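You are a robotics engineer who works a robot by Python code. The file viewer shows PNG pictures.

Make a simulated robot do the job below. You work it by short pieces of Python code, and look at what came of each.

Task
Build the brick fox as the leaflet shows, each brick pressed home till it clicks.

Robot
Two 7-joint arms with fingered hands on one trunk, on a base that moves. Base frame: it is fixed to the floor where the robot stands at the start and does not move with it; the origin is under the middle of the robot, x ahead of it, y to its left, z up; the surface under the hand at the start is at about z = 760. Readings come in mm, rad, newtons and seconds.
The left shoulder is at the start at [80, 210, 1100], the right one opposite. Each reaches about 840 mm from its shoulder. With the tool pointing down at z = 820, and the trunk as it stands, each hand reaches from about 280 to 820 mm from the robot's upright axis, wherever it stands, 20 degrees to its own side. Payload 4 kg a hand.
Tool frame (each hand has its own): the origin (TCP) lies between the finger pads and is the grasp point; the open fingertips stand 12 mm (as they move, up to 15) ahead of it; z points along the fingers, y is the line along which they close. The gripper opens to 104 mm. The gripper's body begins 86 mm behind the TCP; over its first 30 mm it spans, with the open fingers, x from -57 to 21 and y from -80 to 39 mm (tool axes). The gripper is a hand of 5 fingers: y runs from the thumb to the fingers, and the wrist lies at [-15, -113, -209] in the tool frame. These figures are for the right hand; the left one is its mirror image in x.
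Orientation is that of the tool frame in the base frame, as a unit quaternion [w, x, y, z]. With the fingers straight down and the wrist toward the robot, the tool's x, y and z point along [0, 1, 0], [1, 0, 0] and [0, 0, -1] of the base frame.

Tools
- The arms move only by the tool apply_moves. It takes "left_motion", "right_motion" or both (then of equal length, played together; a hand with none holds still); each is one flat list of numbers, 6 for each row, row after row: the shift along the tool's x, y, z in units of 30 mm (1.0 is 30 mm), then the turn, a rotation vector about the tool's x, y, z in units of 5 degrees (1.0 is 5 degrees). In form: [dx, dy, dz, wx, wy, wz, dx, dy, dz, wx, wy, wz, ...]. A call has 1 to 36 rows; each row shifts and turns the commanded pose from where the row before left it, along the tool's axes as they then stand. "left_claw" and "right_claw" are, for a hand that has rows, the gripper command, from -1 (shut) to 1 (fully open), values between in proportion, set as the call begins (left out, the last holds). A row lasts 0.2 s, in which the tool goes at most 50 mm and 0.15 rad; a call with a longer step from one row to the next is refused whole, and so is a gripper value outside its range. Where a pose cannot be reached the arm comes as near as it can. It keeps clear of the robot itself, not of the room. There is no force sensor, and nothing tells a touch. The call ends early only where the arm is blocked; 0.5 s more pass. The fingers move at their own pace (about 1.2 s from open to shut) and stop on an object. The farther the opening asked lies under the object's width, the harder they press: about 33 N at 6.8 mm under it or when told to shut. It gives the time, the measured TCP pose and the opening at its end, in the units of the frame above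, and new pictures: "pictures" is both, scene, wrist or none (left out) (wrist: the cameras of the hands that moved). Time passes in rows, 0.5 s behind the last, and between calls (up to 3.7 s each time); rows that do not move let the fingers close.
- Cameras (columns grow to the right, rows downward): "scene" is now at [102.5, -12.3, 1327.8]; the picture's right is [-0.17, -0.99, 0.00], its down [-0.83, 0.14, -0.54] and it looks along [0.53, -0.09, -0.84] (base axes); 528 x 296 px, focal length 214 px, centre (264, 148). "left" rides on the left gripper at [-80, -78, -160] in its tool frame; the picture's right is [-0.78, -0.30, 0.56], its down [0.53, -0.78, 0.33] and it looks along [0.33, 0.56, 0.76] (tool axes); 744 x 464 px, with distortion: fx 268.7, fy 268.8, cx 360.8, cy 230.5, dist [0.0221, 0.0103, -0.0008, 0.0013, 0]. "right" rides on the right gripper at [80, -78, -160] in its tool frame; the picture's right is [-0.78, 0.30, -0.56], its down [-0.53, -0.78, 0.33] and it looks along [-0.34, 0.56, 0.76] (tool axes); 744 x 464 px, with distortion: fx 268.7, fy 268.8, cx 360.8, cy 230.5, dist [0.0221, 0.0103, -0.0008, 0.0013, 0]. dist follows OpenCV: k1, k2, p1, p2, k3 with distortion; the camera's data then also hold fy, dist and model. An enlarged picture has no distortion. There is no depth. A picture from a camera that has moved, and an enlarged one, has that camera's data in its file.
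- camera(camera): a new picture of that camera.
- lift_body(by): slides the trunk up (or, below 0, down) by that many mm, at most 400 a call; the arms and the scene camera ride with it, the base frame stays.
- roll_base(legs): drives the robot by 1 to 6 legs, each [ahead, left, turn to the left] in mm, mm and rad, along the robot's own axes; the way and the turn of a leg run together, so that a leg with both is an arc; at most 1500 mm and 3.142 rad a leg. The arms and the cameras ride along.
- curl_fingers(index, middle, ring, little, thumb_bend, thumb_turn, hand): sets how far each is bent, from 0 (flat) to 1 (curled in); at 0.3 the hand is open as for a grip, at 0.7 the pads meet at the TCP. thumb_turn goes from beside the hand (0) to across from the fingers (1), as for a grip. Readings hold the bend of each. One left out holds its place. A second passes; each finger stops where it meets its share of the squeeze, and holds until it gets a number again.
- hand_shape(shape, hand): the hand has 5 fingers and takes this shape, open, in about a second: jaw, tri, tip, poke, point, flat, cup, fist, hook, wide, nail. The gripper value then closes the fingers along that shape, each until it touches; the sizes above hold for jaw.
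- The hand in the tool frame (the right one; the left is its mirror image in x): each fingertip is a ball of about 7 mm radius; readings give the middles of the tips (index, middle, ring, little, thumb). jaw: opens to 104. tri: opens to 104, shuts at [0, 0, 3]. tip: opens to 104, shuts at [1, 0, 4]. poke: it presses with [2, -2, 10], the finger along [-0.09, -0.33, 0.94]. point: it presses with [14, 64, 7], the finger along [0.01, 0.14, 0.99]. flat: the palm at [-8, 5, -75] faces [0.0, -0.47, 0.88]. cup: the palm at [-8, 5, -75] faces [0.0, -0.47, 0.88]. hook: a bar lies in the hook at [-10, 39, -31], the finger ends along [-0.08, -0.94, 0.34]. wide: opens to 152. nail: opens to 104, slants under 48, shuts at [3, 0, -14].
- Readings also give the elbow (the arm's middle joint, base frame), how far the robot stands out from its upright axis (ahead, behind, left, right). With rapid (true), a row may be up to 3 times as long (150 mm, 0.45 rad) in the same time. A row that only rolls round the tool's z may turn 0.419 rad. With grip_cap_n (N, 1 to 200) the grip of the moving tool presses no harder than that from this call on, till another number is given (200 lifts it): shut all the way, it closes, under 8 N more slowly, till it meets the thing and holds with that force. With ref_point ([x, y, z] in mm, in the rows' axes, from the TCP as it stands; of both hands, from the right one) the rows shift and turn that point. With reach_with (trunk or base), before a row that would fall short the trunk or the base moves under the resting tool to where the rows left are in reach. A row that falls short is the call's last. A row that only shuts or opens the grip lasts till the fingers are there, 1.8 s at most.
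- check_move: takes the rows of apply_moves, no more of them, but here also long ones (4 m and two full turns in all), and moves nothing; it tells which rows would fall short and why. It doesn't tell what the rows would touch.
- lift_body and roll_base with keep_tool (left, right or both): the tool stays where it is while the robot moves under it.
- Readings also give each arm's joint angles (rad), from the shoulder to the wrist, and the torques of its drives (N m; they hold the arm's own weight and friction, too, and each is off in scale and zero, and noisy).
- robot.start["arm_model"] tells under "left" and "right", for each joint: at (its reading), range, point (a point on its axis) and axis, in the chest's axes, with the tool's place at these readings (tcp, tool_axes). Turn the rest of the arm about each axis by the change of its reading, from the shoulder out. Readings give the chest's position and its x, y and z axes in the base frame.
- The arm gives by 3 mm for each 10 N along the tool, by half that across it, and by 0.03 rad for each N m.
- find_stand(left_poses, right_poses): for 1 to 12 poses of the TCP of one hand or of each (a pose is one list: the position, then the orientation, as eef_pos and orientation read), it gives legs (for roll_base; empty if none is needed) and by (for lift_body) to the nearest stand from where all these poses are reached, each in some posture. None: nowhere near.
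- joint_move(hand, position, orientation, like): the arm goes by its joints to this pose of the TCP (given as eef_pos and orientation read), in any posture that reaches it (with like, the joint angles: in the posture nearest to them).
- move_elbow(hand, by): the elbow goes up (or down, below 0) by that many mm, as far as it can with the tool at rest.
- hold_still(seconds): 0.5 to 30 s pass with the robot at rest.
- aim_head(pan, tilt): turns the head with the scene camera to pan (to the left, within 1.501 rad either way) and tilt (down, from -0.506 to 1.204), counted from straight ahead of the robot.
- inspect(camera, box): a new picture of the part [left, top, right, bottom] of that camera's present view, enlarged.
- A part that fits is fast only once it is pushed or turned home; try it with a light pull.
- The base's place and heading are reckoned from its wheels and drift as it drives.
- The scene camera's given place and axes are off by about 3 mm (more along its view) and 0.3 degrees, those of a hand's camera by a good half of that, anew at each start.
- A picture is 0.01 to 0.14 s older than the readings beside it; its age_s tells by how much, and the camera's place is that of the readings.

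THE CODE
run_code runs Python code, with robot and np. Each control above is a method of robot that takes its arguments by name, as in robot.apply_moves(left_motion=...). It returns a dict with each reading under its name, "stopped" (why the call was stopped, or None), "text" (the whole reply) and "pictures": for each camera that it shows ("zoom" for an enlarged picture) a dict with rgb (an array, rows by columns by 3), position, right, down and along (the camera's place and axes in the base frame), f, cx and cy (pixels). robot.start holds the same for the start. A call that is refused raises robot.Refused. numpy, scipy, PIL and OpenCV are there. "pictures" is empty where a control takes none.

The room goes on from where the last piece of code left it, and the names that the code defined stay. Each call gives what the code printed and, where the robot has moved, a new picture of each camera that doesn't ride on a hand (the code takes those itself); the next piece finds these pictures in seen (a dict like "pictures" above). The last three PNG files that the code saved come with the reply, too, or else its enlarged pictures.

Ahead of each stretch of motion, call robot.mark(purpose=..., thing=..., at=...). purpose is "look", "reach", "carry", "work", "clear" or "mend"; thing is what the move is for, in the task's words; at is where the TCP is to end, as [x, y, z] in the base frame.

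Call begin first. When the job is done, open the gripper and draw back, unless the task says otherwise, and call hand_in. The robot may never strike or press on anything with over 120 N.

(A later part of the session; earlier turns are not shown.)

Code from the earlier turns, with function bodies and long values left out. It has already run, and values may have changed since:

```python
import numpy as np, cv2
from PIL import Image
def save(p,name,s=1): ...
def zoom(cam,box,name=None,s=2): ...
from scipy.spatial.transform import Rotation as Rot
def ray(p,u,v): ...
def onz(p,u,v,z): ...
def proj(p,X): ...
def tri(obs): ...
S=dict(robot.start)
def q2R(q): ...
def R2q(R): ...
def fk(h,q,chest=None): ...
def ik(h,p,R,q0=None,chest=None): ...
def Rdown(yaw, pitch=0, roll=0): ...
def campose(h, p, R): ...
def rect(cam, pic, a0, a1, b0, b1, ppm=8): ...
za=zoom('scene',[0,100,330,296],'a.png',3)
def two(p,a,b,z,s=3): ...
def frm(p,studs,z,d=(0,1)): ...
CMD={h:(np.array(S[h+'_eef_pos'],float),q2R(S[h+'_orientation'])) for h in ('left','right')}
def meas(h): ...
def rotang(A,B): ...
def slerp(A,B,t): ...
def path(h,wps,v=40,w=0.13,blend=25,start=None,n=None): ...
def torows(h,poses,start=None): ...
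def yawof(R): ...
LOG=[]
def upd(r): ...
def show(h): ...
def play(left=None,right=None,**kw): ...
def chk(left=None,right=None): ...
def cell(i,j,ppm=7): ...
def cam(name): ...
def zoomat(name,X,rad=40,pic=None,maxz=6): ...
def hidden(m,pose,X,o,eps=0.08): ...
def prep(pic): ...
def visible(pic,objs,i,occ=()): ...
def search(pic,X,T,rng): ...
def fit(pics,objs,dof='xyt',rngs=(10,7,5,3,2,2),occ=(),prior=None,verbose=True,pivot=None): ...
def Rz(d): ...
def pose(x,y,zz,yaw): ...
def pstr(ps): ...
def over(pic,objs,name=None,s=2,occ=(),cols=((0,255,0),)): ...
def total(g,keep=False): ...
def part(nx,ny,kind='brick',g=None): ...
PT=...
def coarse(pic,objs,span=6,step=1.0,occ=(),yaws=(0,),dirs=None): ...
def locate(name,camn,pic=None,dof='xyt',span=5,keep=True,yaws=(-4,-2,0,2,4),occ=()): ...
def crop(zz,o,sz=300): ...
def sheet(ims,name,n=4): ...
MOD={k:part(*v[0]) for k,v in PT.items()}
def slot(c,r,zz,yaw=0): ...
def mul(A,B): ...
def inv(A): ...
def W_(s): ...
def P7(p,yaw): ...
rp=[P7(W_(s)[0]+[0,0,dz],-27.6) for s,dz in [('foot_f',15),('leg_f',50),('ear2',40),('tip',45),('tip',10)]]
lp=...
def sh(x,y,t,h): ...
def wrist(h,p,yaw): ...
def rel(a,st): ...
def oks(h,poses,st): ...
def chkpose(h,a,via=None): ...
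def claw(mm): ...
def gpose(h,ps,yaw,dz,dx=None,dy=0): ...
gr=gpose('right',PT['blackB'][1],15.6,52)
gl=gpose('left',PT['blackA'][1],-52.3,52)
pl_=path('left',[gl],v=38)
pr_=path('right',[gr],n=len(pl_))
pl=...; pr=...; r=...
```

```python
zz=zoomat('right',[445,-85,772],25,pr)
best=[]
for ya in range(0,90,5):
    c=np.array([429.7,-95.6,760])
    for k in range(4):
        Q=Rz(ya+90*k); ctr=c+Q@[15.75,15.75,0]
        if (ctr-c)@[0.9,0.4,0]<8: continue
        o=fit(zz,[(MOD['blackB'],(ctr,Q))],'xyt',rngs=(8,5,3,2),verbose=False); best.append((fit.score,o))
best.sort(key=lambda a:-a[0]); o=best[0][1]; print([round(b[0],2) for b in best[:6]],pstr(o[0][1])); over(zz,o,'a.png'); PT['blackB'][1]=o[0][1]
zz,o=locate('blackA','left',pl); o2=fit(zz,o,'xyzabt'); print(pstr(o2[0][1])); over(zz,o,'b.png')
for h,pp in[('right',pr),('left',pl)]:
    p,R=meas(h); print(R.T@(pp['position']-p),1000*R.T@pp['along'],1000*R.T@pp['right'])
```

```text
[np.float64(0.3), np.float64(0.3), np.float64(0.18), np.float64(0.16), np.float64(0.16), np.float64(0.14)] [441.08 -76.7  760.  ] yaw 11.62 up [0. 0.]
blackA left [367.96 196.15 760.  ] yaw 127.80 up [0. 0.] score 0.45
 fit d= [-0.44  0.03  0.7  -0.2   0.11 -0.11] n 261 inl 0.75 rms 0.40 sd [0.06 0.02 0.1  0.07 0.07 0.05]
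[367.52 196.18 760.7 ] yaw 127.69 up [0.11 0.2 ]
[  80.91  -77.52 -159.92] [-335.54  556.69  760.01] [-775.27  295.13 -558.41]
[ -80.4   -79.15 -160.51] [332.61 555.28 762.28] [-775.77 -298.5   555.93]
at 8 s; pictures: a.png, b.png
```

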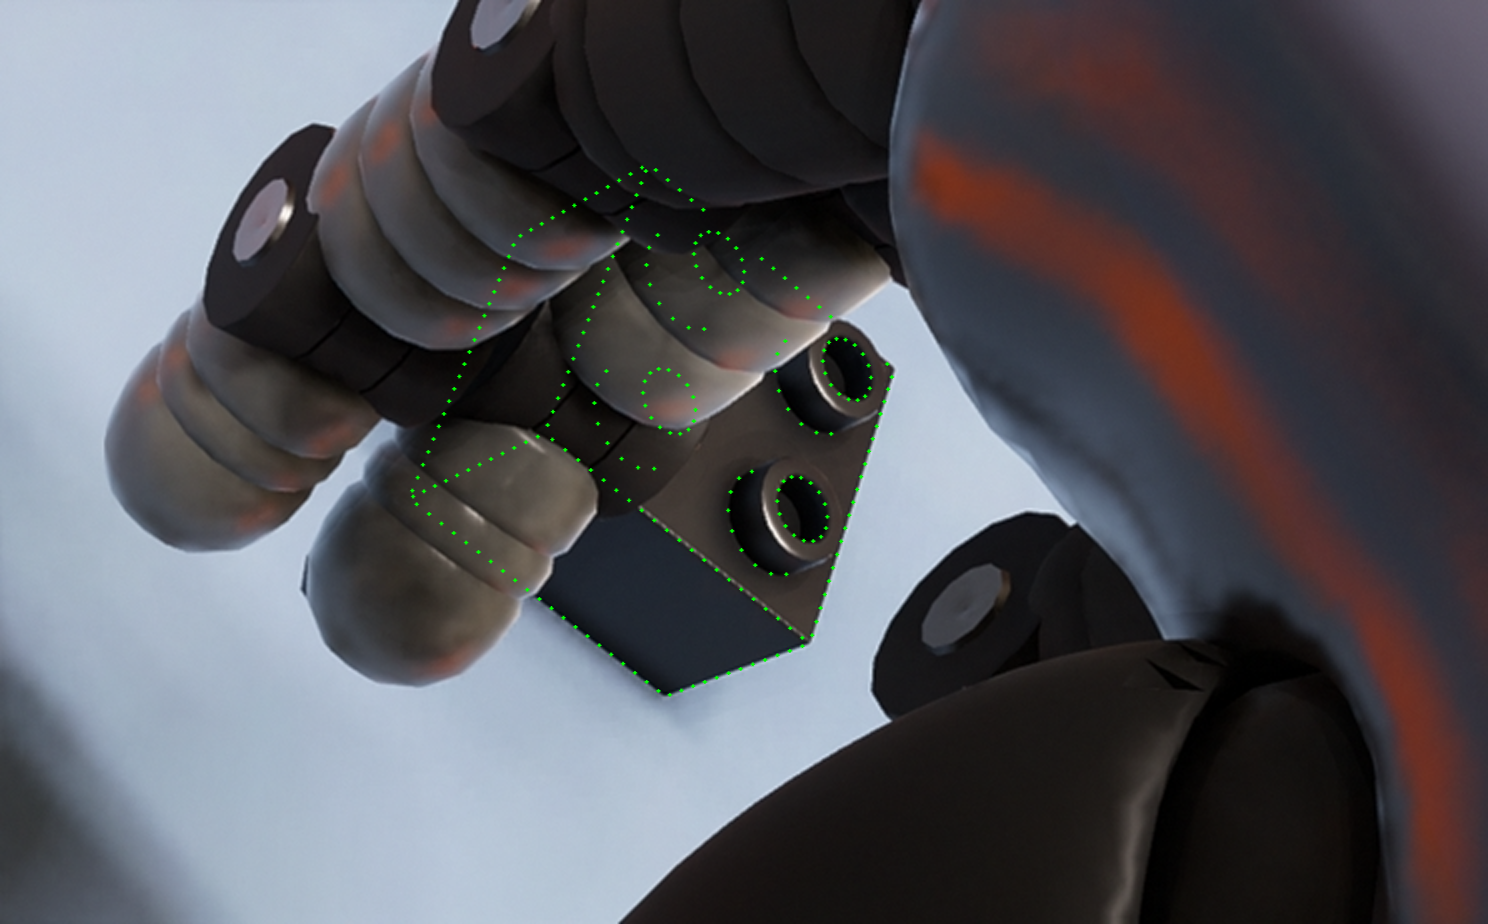

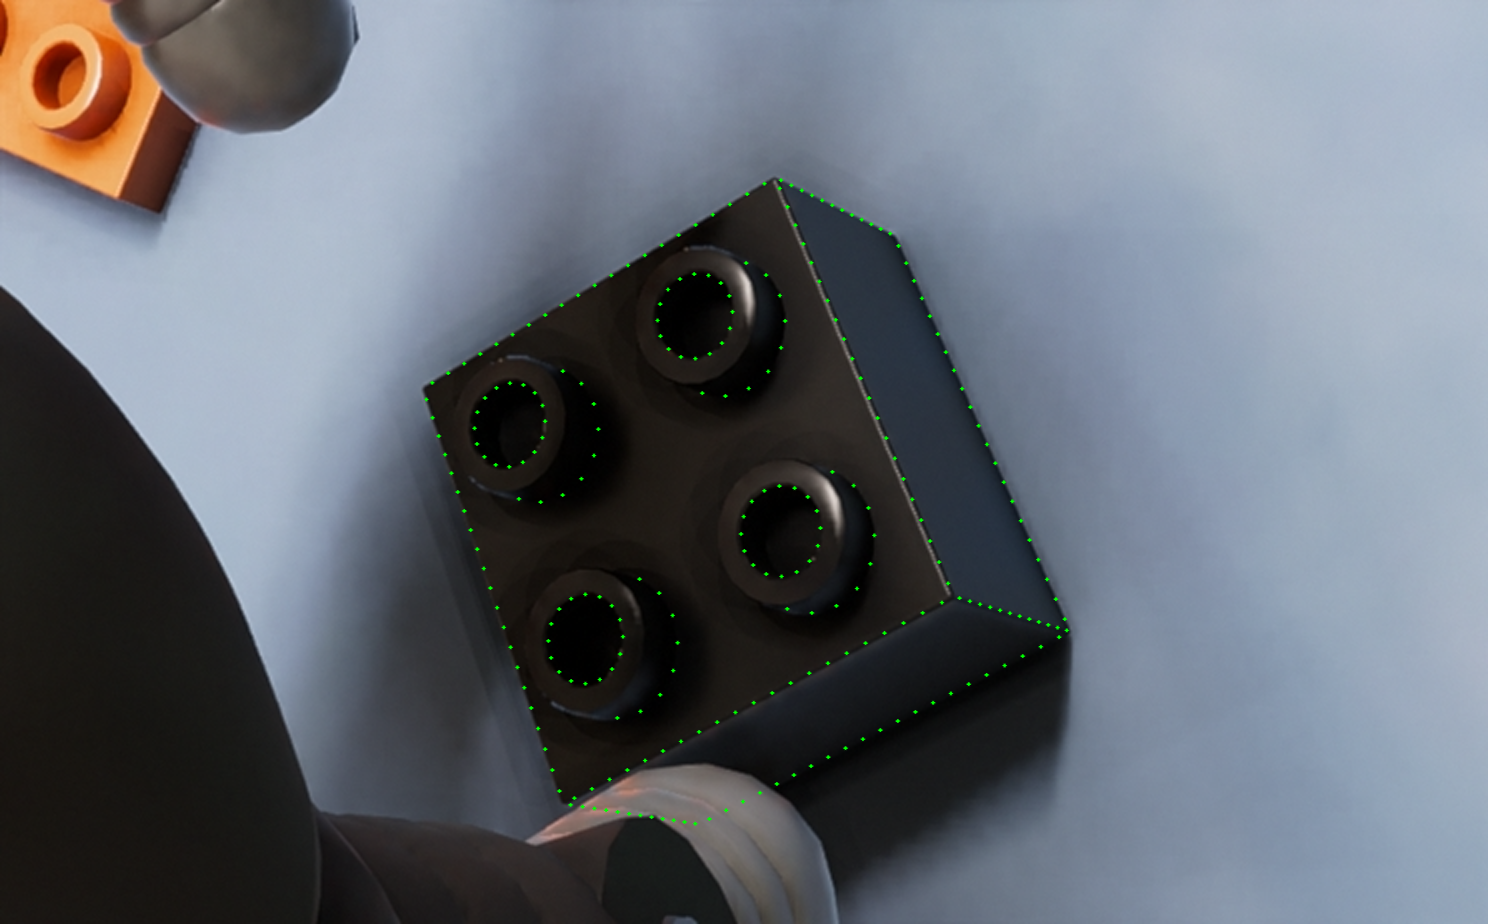

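```python
def camT(pic):
    R=np.array([pic['right'],pic['down'],pic['along']]).T; return (np.array(pic['position'],float),Rot.from_matrix(R).as_matrix())
def mk(pos,right,along):
    al=np.array(along);al/=np.linalg.norm(al);r=np.array(right);r-=al*(r@al);r/=np.linalg.norm(r); return (np.array(pos,float),np.array([r,np.cross(al,r),al]).T)
HE={'right':mk([80,-78,-160],[-.7755,.2968,-.5572],[-.334,.556,.761]),'left':mk([-80,-78,-160],[-.7755,-.2968,.5572],[.334,.556,.761])}
def vtool(h,pic): return mul(camT(pic),inv(HE[h]))
def tips(h,pic,im,s=2,r=7.5,col=(255,0,255),T=None):
    p,R=T or vtool(h,pic)
    for t in [S[h+'_fingertips'][i] for i in(0,1,4)]:
        c=p+R@np.array(t); d=c-pic['position']; d/=np.linalg.norm(d); a=np.cross(d,[0,0,1.]);a/=np.linalg.norm(a);b=np.cross(d,a)
        for u,v in proj(pic,[c+r*(np.cos(x)*a+np.sin(x)*b) for x in np.arange(40)*np.pi/20]): cv2.circle(im,(int(u*s),int(v*s)),2,col,-1)
    return im
for h,pp,n in[('left',pl,'a.png'),('right',pr,'b.png')]:
    zz=zoomat(h,meas(h)[0],40,pp); im=over(zz,[]); Image.fromarray(tips(h,zz,im)).save(n)
```

```text
at 8 s; pictures: a.png, b.png
```

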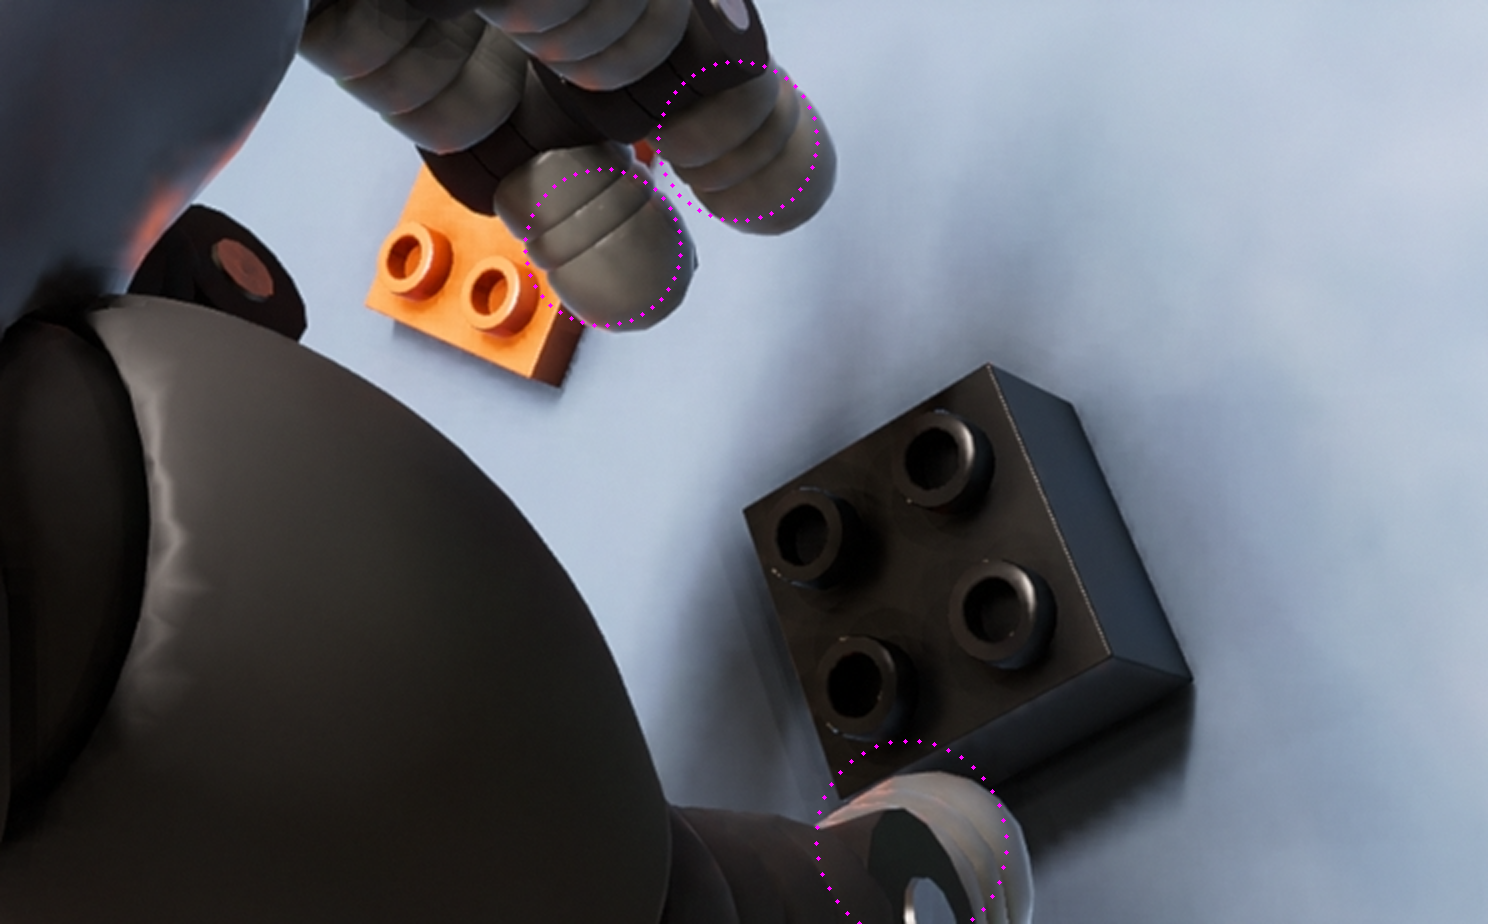

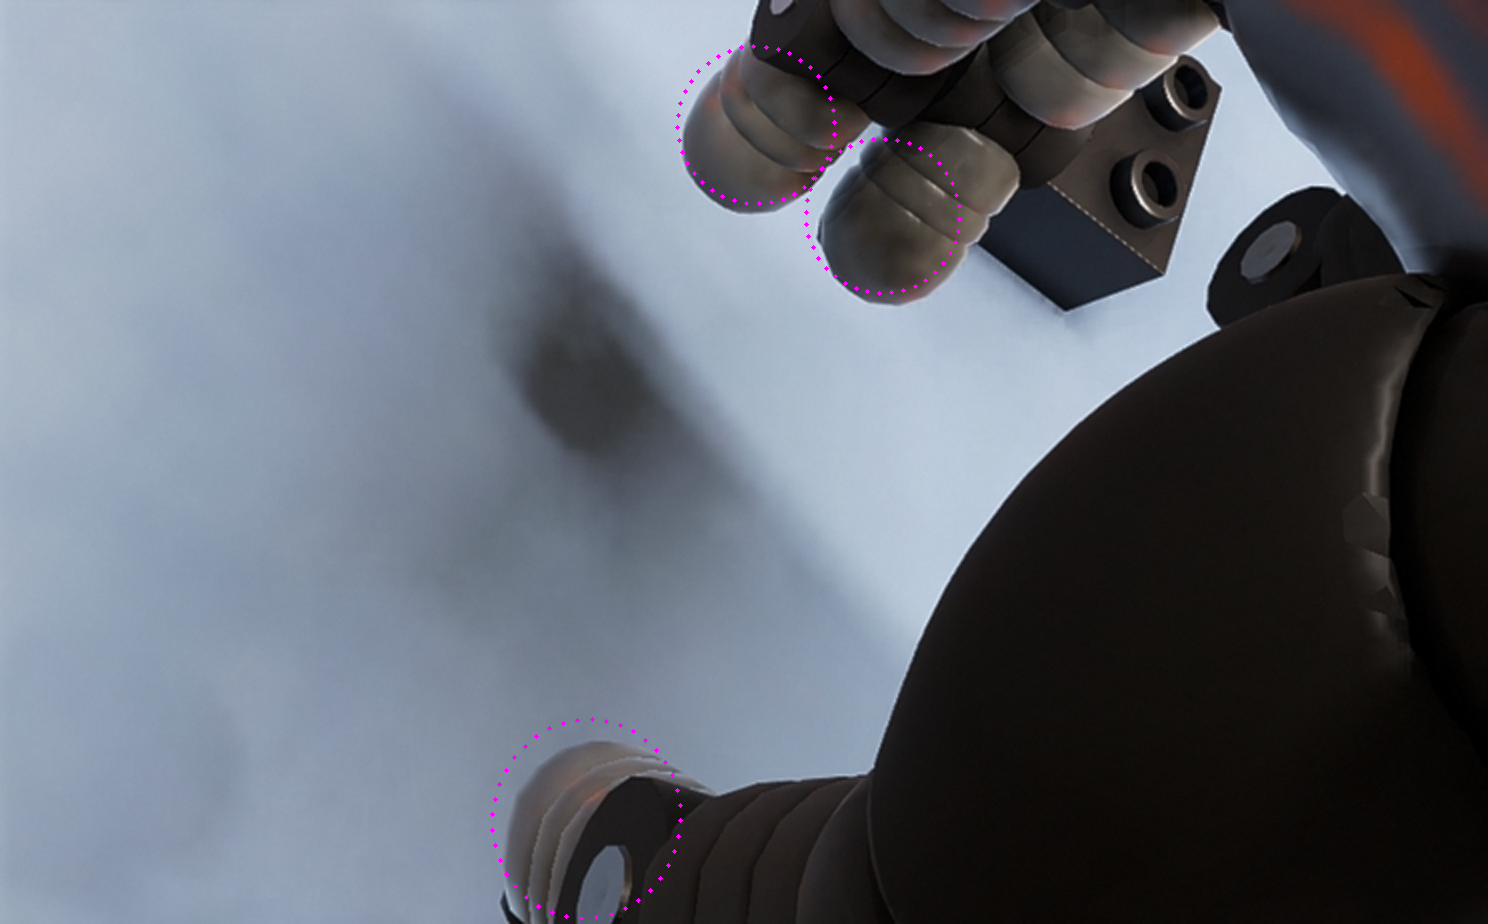

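```python
HE['left']=(HE['left'][0]-np.array([-0.57,-1.89,1.62]),HE['left'][1]); HE['right']=(HE['right'][0]-np.array([-1.32,-0.87,0.04]),HE['right'][1])
def tocmd(h,pic,T):
    V=vtool(h,pic); c,C=CMD[h]; return (c+T[0]-V[0],T[1]@V[1].T@C)
def up(T,d): return (T[0]+[0,0,d],T[1])
tl=tocmd('left',pl,gpose('left',PT['blackA'][1],-52.25,16.6,dx=0)); tr=tocmd('right',pr,gpose('right',PT['blackB'][1],11.6,16.6,dx=0))
print(tl[0],tr[0])
pr_=path('right',[up(tr,36),tr],v=26,blend=14); pl_=path('left',[tl],n=len(pr_))
robot.mark(purpose='reach',thing='two black 2x2 bricks',at=[float(x) for x in tr[0]])
r=play(left=pl_,right=pr_)
def intool(h,pic,ps): return mul(inv(vtool(h,pic)),ps)
def tstr(ps):
    p,R=ps; return f"{p} yaw {np.degrees(np.arctan2(R[1,0],R[0,0])):.2f} up {np.degrees(R[:2,2])}"
for h,k,n in[('left','blackA','a.png'),('right','blackB','b.png')]:
    pp=cam(h); zz,o=locate(k,h,pp); print(' in tool',tstr(intool(h,zz,o[0][1])),'V',vtool(h,pp)[0]); Image.fromarray(tips(h,zz,over(zz,o))).save(n)
```

```text
[371.1  195.16 776.52] [440.63 -76.25 775.23]
left t 9.7 pos [370.8 194.8 777.7] yaw -52.7 meas-cmd [-0.3  -0.36  1.18] [-0.22 -0.23 -0.14] gap 49.4 elbow [55.4, 373.8, 848.0] stopped None
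right t 9.7 pos [439.5 -76.9 776. ] yaw 12.1 meas-cmd [-1.13 -0.65  0.77] [-0.28 -0.19  0.35] gap 48.6 elbow [258.6, -406.0, 963.1] stopped None
blackA left [367.29 195.18 760.  ] yaw 127.98 up [0. 0.] score 0.37
 in tool [-1.61 -0.12 14.37] yaw -90.51 up [-0.29  0.21] V [368.66 196.15 774.36]
blackB right [441.71 -77.28 760.  ] yaw 11.42 up [0. 0.] score 0.40
 in tool [ 0.59  0.3  16.92] yaw 90.49 up [-0.07  0.05] V [441.52 -77.91 776.92]
at 10 s; pictures: scene, a.png, b.png
```

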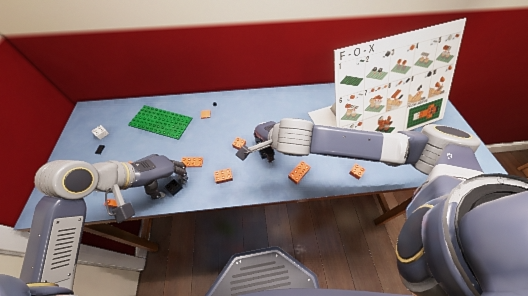

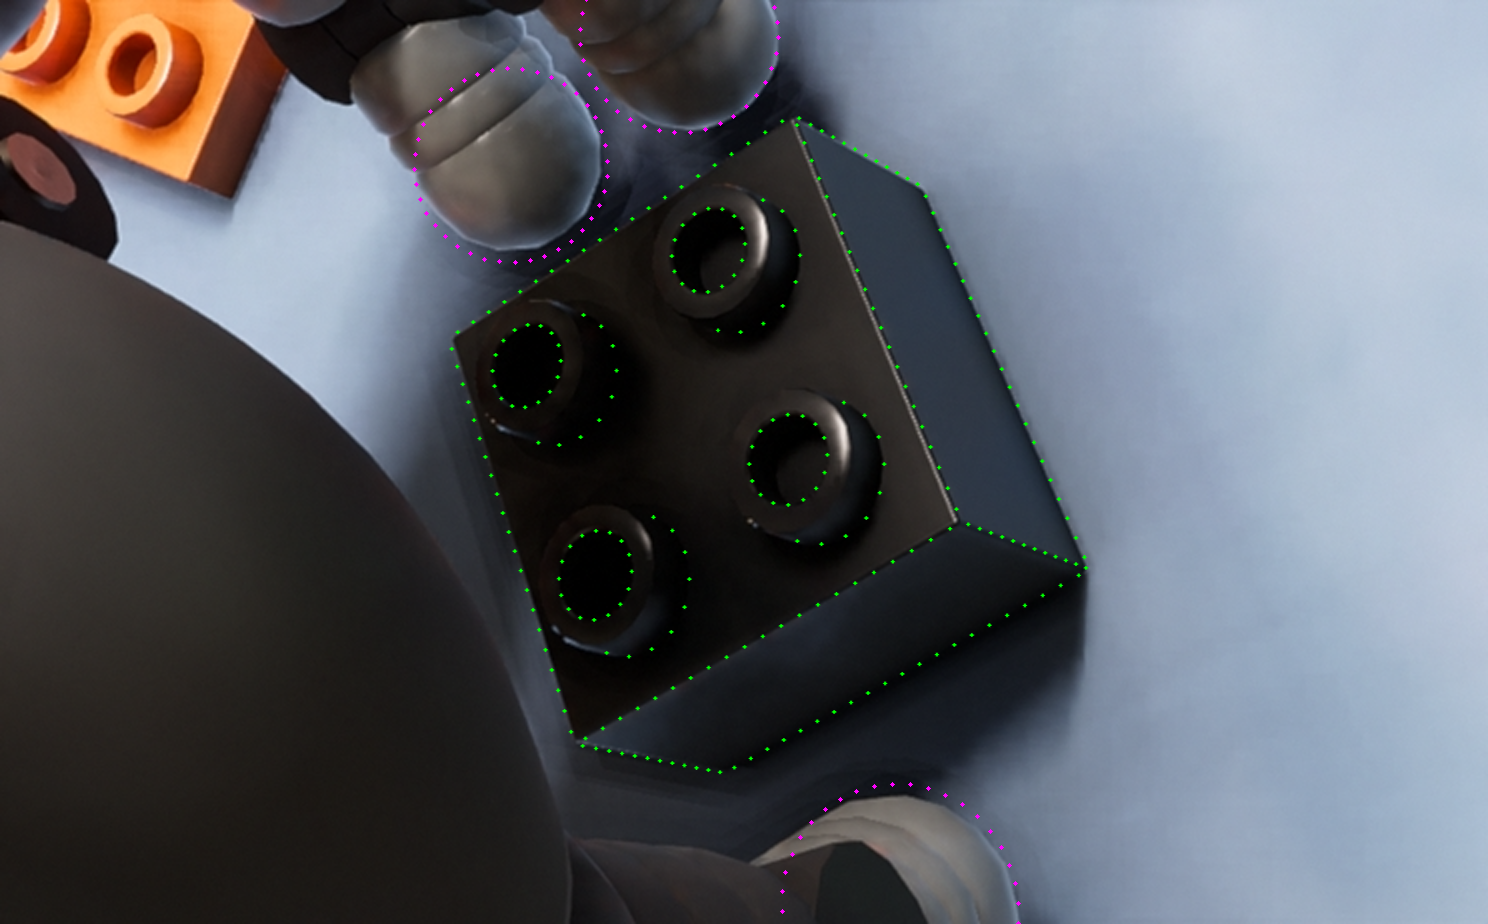

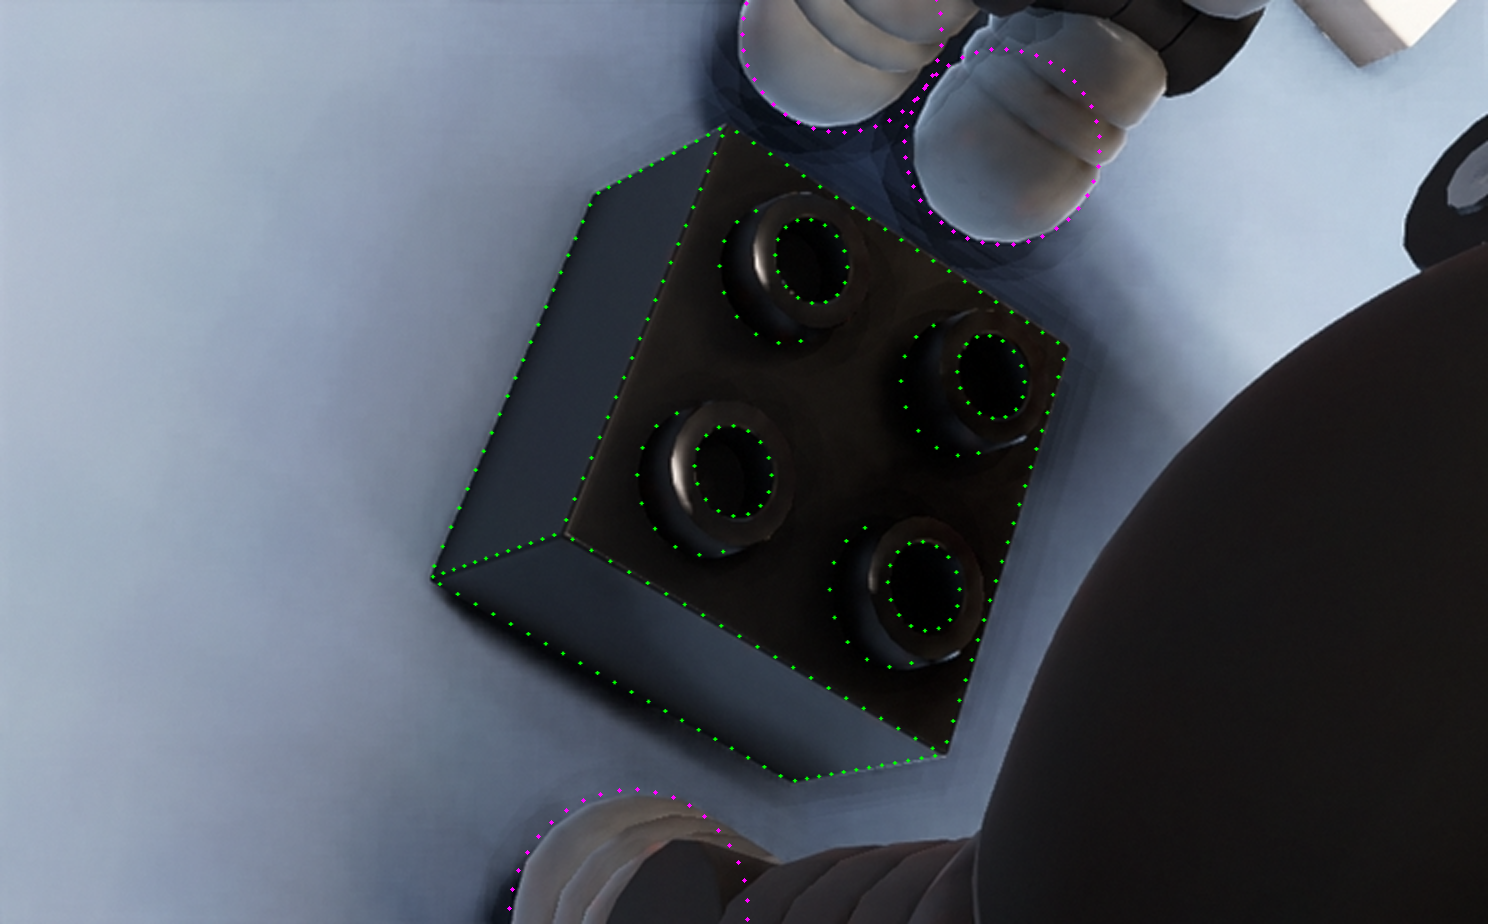

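```python
for h,k in[('left','blackA'),('right','blackB')]:
    pp=cam(h); zz=zoomat(h,PT[k][1][0]+[0,0,10],30,pp); o=fit(zz,[(MOD[k],PT[k][1])],'xyzabt',rngs=(4,3,2,2)); print(' in tool',tstr(intool(h,zz,o[0][1])),' world by eef',pstr(mul(meas(h),intool(h,zz,o[0][1]))))
robot.mark(purpose='reach',thing='two black 2x2 bricks',at=[float(x) for x in CMD['right'][0]])
r=play(left=[CMD['left']],right=[CMD['right']],left_claw=-1,right_claw=-1)
print(r['text'])
def eefcam(h,pic):
    p,R=mul(meas(h),HE[h]); q=dict(pic); q.update(position=p,right=R[:,0],down=R[:,1],along=R[:,2]); return q
HELD={}
for h,k,n in[('left','blackA','a.png'),('right','blackB','b.png')]:
    pp=cam(h); zz=zoomat(h,PT[k][1][0]+[0,0,10],30,pp); o=coarse(zz,[(MOD[k],PT[k][1])],4,0.5,yaws=(-3,0,3)); o=fit(zz,o,'xyzabt',rngs=(6,4,3,2,2)); HELD[h]=intool(h,zz,o[0][1]); print(' in tool',tstr(HELD[h]),' world by eef',pstr(mul(meas(h),HELD[h]))); Image.fromarray(tips(h,zz,over(zz,o))).save(n)
```

```text
fit d= [ 0.64 -0.07 -1.29  0.08  0.46 -0.01] n 262 inl 0.75 rms 0.42 sd [0.06 0.02 0.08 0.07 0.08 0.05]
 in tool [-1.14  0.32 15.66] yaw -90.50 up [0.04 0.55]  world by eef [370.09 193.75 762.05] yaw 127.84 up [ 0.36 -0.05]
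 fit d= [-0.5   0.29  1.01 -0.19 -0.21  0.11] n 262 inl 0.82 rms 0.46 sd [0.05 0.03 0.07 0.06 0.06 0.04]
 in tool [ 0.97 -0.13 15.91] yaw 90.38 up [ 0.16 -0.12]  world by eef [439.17 -76.02 760.09] yaw 11.71 up [-0.17  0.29]
left t 11.4 pos [370.8 194.9 777.8] yaw -52.7 meas-cmd [-0.3  -0.26  1.28] [-0.22 -0.23 -0.14] gap 21.2 elbow [56.8, 371.7, 850.7] stopped None
right t 11.4 pos [439.5 -76.9 776.3] yaw 12.1 meas-cmd [-1.13 -0.65  1.07] [-0.28 -0.19  0.35] gap 21.6 elbow [258.6, -406.0, 963.1] stopped None
t: 11.4
left_eef_pos: [370.8, 194.9, 777.8]
left_orientation: [0.003, 0.947, 0.32, -0.001]
left_finger_gap: 21.2
left_shape: tri
left_bend: [0.61, 0.61, 0.98, 0.99, 0.59, 1.0]
left_fingertips: [[-9.2, 17.5, 4.0], [8.2, 19.7, 4.5], [24.8, -7.0, -60.0], [35.7, -8.6, -65.8], [0.1, -20.8, 3.3]]
left_joint angles: [1.593, 0.583, -1.546, 2.072, 1.035, -1.466, -0.6]
left_joint torques: [-0.31, 4.44, 2.24, 4.75, 0.59, 0.83, 0.01]
left_elbow: [56.8, 371.7, 850.7]
right_eef_pos: [439.5, -76.9, 776.3]
right_orientation: [0.001, 0.629, 0.778, -0.001]
right_finger_gap: 21.6
right_shape: tri
right_bend: [0.61, 0.62, 0.99, 1.0, 0.58, 1.0]
right_fingertips: [[7.7, 19.6, 4.1], [-10.4, 17.8, 3.6], [-24.6, -6.7, -61.0], [-36.2, -7.8, -66.7], [0.3, -21.2, 2.6]]
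right_joint angles: [0.75, 1.082, -1.752, 2.004, 0.475, -1.323, 1.133]
right_joint torques: [0.58, 7.98, 4.57, 2.98, -0.69, 0.31, 0.05]
right_elbow: [258.6, -406.0, 963.1]
left joints allow a turn about the tool's z of: [3.316, -2.793]
right joints allow a turn about the tool's z of: [1.92, -3.84]
trunk travel left (down, up): [-475.0, 365.0]
robot x, y, heading: [-1.5, 0.4, 0.001]
stands out: [499.0, 270.0, 443.0, 473.0]
chest position: [2.8, 0.4, 1097.4]
chest axes: [[1.0, -0.0001, -0.0019], [0.0001, 1.0, -0.0002], [0.0019, 0.0002, 1.0]]
head pan, tilt: [-0.173, 0.995]
 fit d= [ 0.89  0.23 -1.05  0.96  0.09 -0.38] n 262 inl 0.66 rms 0.37 sd [0.07 0.03 0.09 0.08 0.08 0.05]
 in tool [-1.51 -2.11 15.57] yaw -90.13 up [-0.8   0.99]  world by eef [368.32 195.56 762.23] yaw 127.46 up [-0.04 -0.91]
 fit d= [-1.31  0.61  1.82 -1.11  0.41 -0.97] n 262 inl 0.70 rms 0.43 sd [0.06 0.04 0.09 0.06 0.08 0.05]
 in tool [ 0.63 -2.02 15.41] yaw 91.46 up [0.94 0.71]  world by eef [437.4  -76.75 760.88] yaw 10.63 up [0.48 1.23]
at 11 s; pictures: scene, a.png, b.png
```

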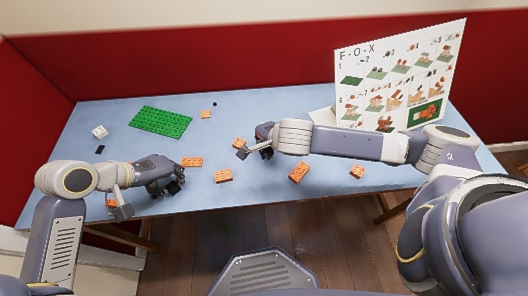

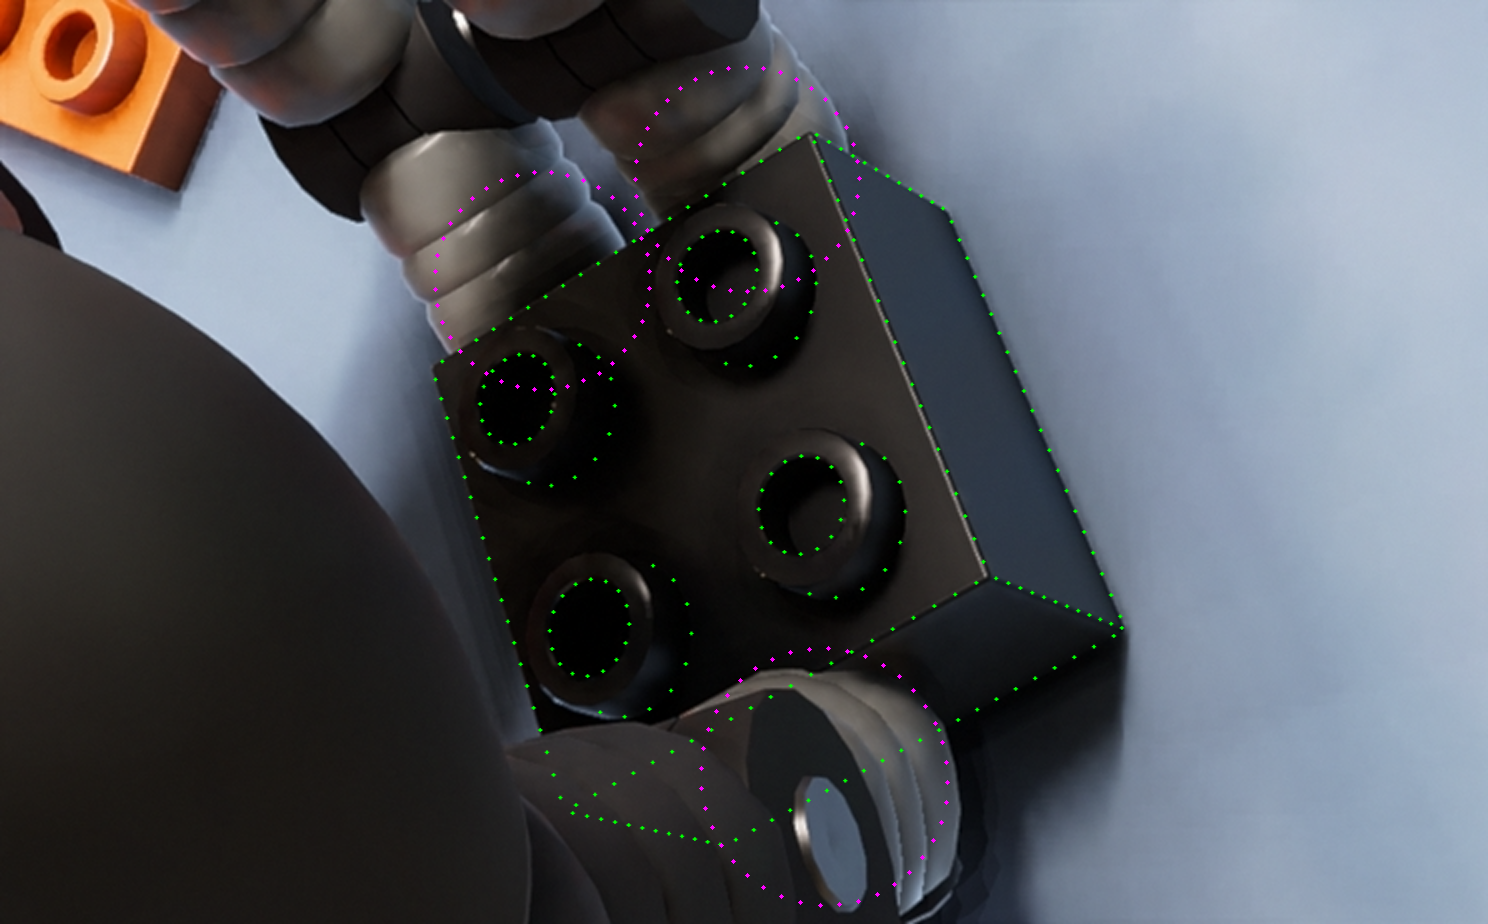

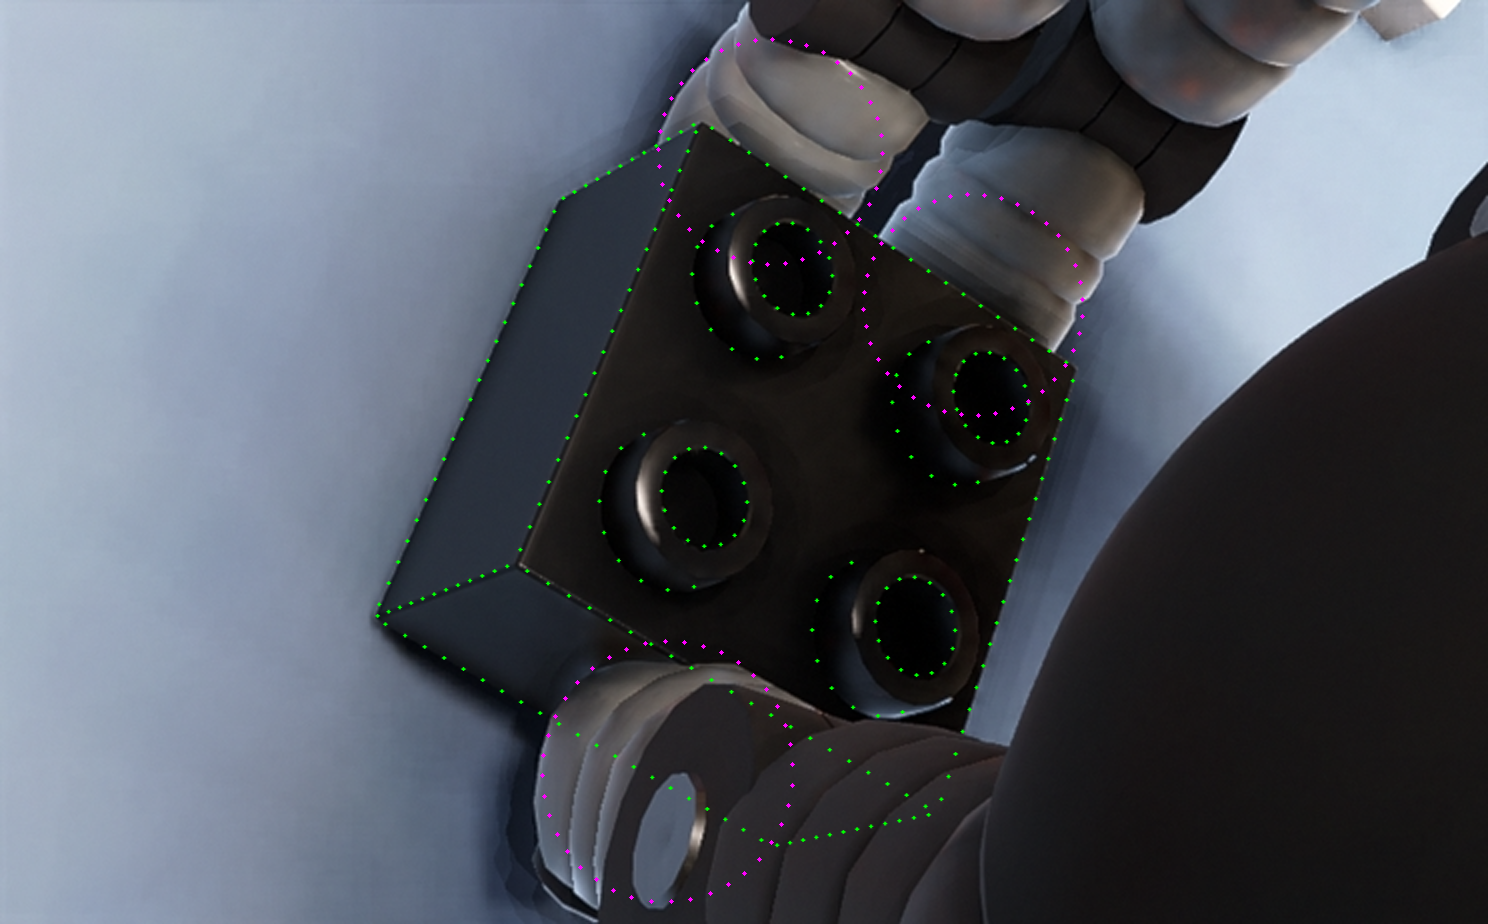

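```python
print('leg foot',onz(za,715/3,680/3,0),'door frame',onz(za,660/3,716/3,0),onz(za,640/3,776/3,0))
for zz_ in (200,350,500): print('base cover',zz_,onz(za,1055/3,700/3,zz_),onz(za,1260/3,663/3,zz_),onz(za,935/3,885/3,zz_))
robot.mark(purpose='carry',thing='two black 2x2 bricks',at=[float(x) for x in up(CMD['right'],75)[0]])
r=play(left=path('left',[up(CMD['left'],75)],v=30),right=path('right',[up(CMD['right'],75)],v=30))
def inhand(h,k,guess=None,name=None,span=3,dof='xyzabt',rad=None,yaws=(-2,0,2)):
    pp=cam(h); V=vtool(h,pp); ps=mul(V,HELD[h] if guess is None else guess); m=MOD[k]
    zz=zoomat(h,ps[0]+[0,0,m['h']/2],rad or np.hypot(m['a'],m['b'])+10,pp)
    o=coarse(zz,[(m,ps)],span,0.5,yaws=yaws) if span else [(m,ps)]
    o=fit(zz,o,dof,rngs=(6,4,3,2,2),verbose=False); HELD[h]=intool(h,zz,o[0][1]); print(h,k,'in tool',tstr(HELD[h]),'score %.2f'%fit.score)
    if name: over(zz,o,name)
    return zz,o
inhand('left','blackA',name='a.png'); inhand('right','blackB',name='b.png');
```

```text
leg foot [373.88 547.98   0.  ] door frame [344.13 610.52   0.  ] [282.21 626.08   0.  ]
base cover 200 [252.1  111.18 200.  ] [ 249.98 -107.64  200.  ] [112.43 239.48 200.  ]
base cover 350 [232.2   94.76 350.  ] [230.37 -94.96 350.  ] [111.11 205.99 350.  ]
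base cover 500 [212.3   78.33 500.  ] [210.75 -82.28 500.  ] [109.79 172.51 500.  ]
left t 12.7 pos [369.7 194.8 851.4] yaw -52.7 meas-cmd [-1.4  -0.36 -0.12] [-0.22 -0.23 -0.14] gap 21.3 elbow [102.5, 412.7, 877.1] stopped None
right t 12.7 pos [439.7 -77.  851.3] yaw 12.1 meas-cmd [-0.93 -0.75  1.07] [-0.28 -0.19  0.35] gap 21.5 elbow [285.4, -403.4, 996.7] stopped None
left blackA in tool [-1.72 -2.15 15.53] yaw -89.82 up [-0.52  0.92] score 0.48
right blackB in tool [ 0.51 -2.   15.48] yaw 91.32 up [1.03 0.45] score 0.46
at 13 s; pictures: scene, a.png, b.png
```

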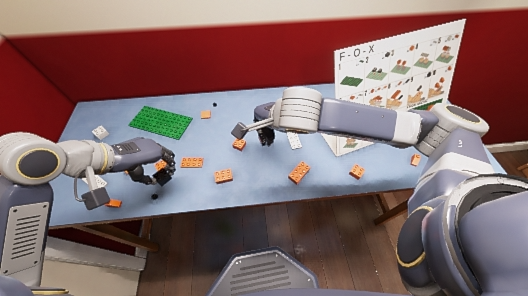

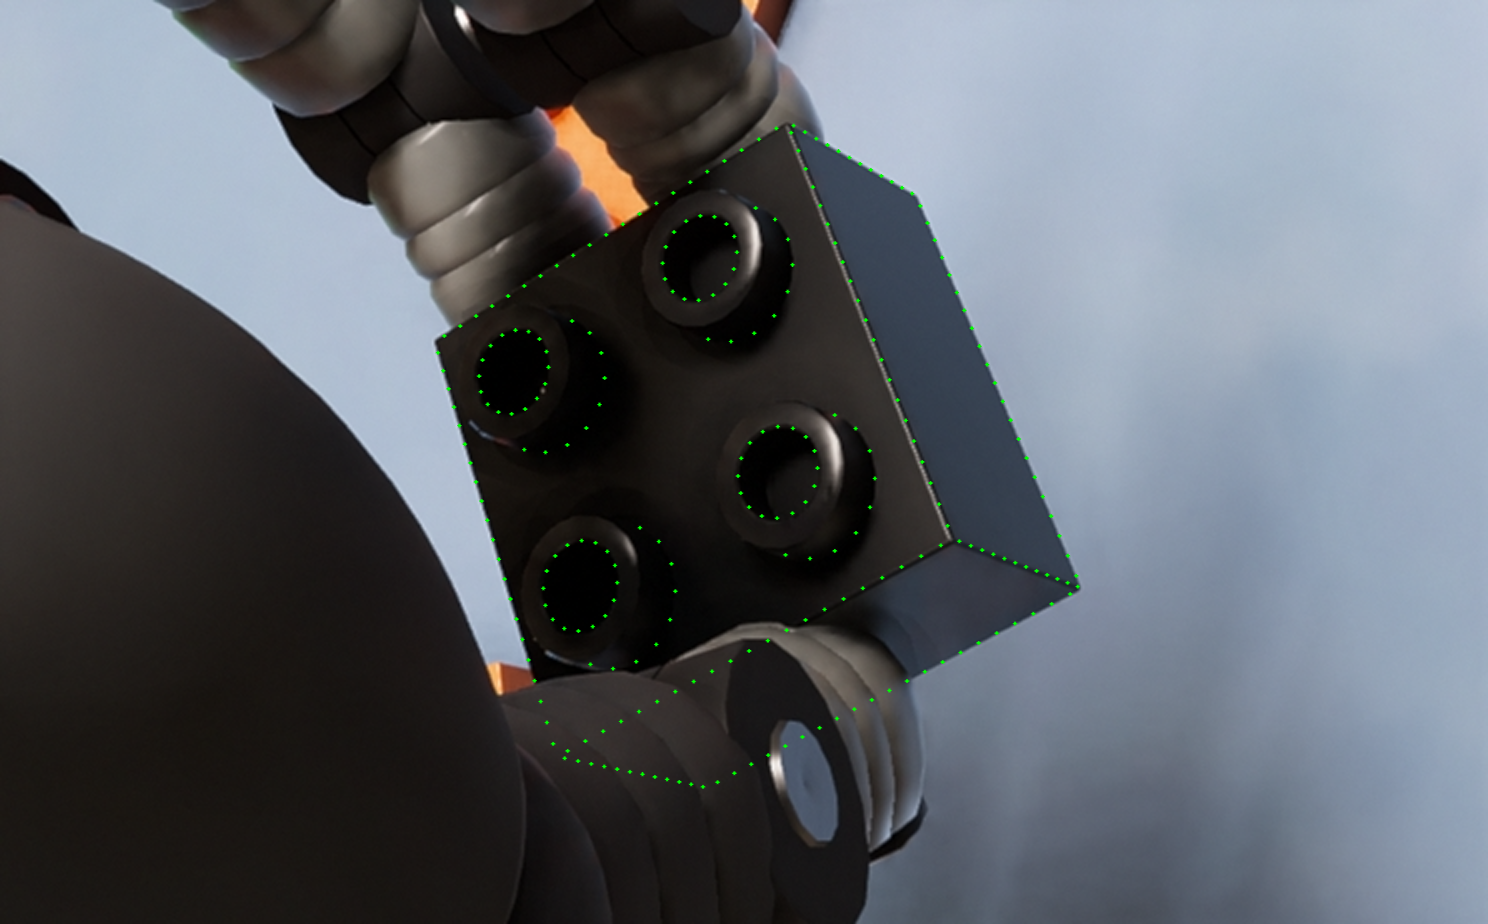

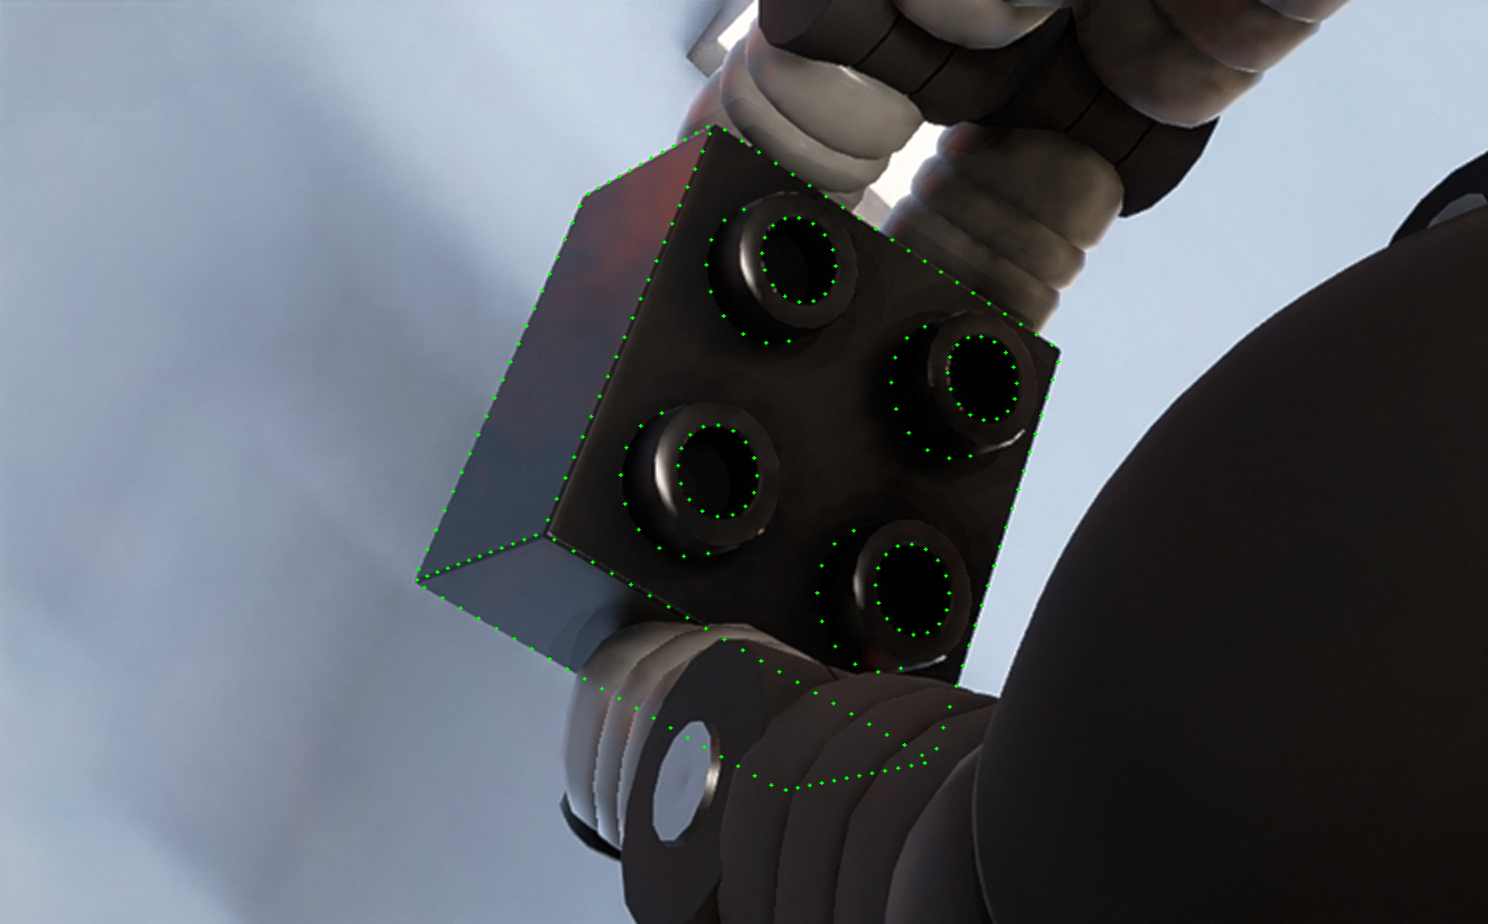

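```python
zf=zoom('scene',[372,135,460,185],'a.png',3)
robot.mark(purpose='carry',thing='two black 2x2 bricks',at=[474,153,851])
r=robot.roll_base(legs=[[48,68,0.349]]); upd(r); print(r['text'])
for h in('left','right'): CMD[h]=meas(h)
sc=r['pictures']['scene']
```

```text
t: 14.6
left_eef_pos: [316.3, 386.6, 851.3]
left_orientation: [0.001, 0.877, 0.481, 0.0]
left_finger_gap: 20.7
left_shape: tri
left_bend: [0.61, 0.63, 1.0, 1.0, 0.59, 1.0]
left_fingertips: [[-7.8, 19.2, 3.8], [10.9, 16.4, 4.2], [25.6, -5.3, -64.7], [36.9, -6.4, -70.0], [-2.2, -22.0, 3.4]]
left_joint angles: [1.365, 0.759, -1.257, 2.152, 1.208, -1.592, -0.384]
left_joint torques: [-0.59, 6.42, 2.51, 2.59, 0.47, 0.84, 0.08]
left_elbow: [-8.1, 497.1, 878.1]
right_eef_pos: [476.8, 154.0, 850.6]
right_orientation: [0.001, 0.484, 0.875, 0.0]
right_finger_gap: 21.5
right_shape: tri
right_bend: [0.61, 0.61, 1.0, 1.0, 0.58, 1.0]
right_fingertips: [[7.9, 17.6, 3.2], [-9.4, 19.1, 4.0], [-24.4, -5.0, -66.4], [-37.0, -5.2, -71.5], [-1.1, -21.2, 2.0]]
right_joint angles: [0.691, 1.216, -1.532, 2.073, 0.693, -1.48, 1.101]
right_joint torques: [0.63, 8.63, 4.4, 2.17, -0.69, 0.23, 0.05]
right_elbow: [440.5, -208.0, 996.3]
trunk travel left (down, up): [-475.0, 365.0]
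robot x, y, heading: [33.0, 71.7, 0.349]
stands out: [500.0, 270.0, 486.0, 473.0]
chest position: [38.1, 76.8, 1100.2]
chest axes: [[0.9393, 0.3432, -0.0022], [-0.3432, 0.9393, -0.0007], [0.0018, 0.0014, 1.0]]
head pan, tilt: [-0.173, 0.995]
at 15 s; pictures: scene, a.png
```

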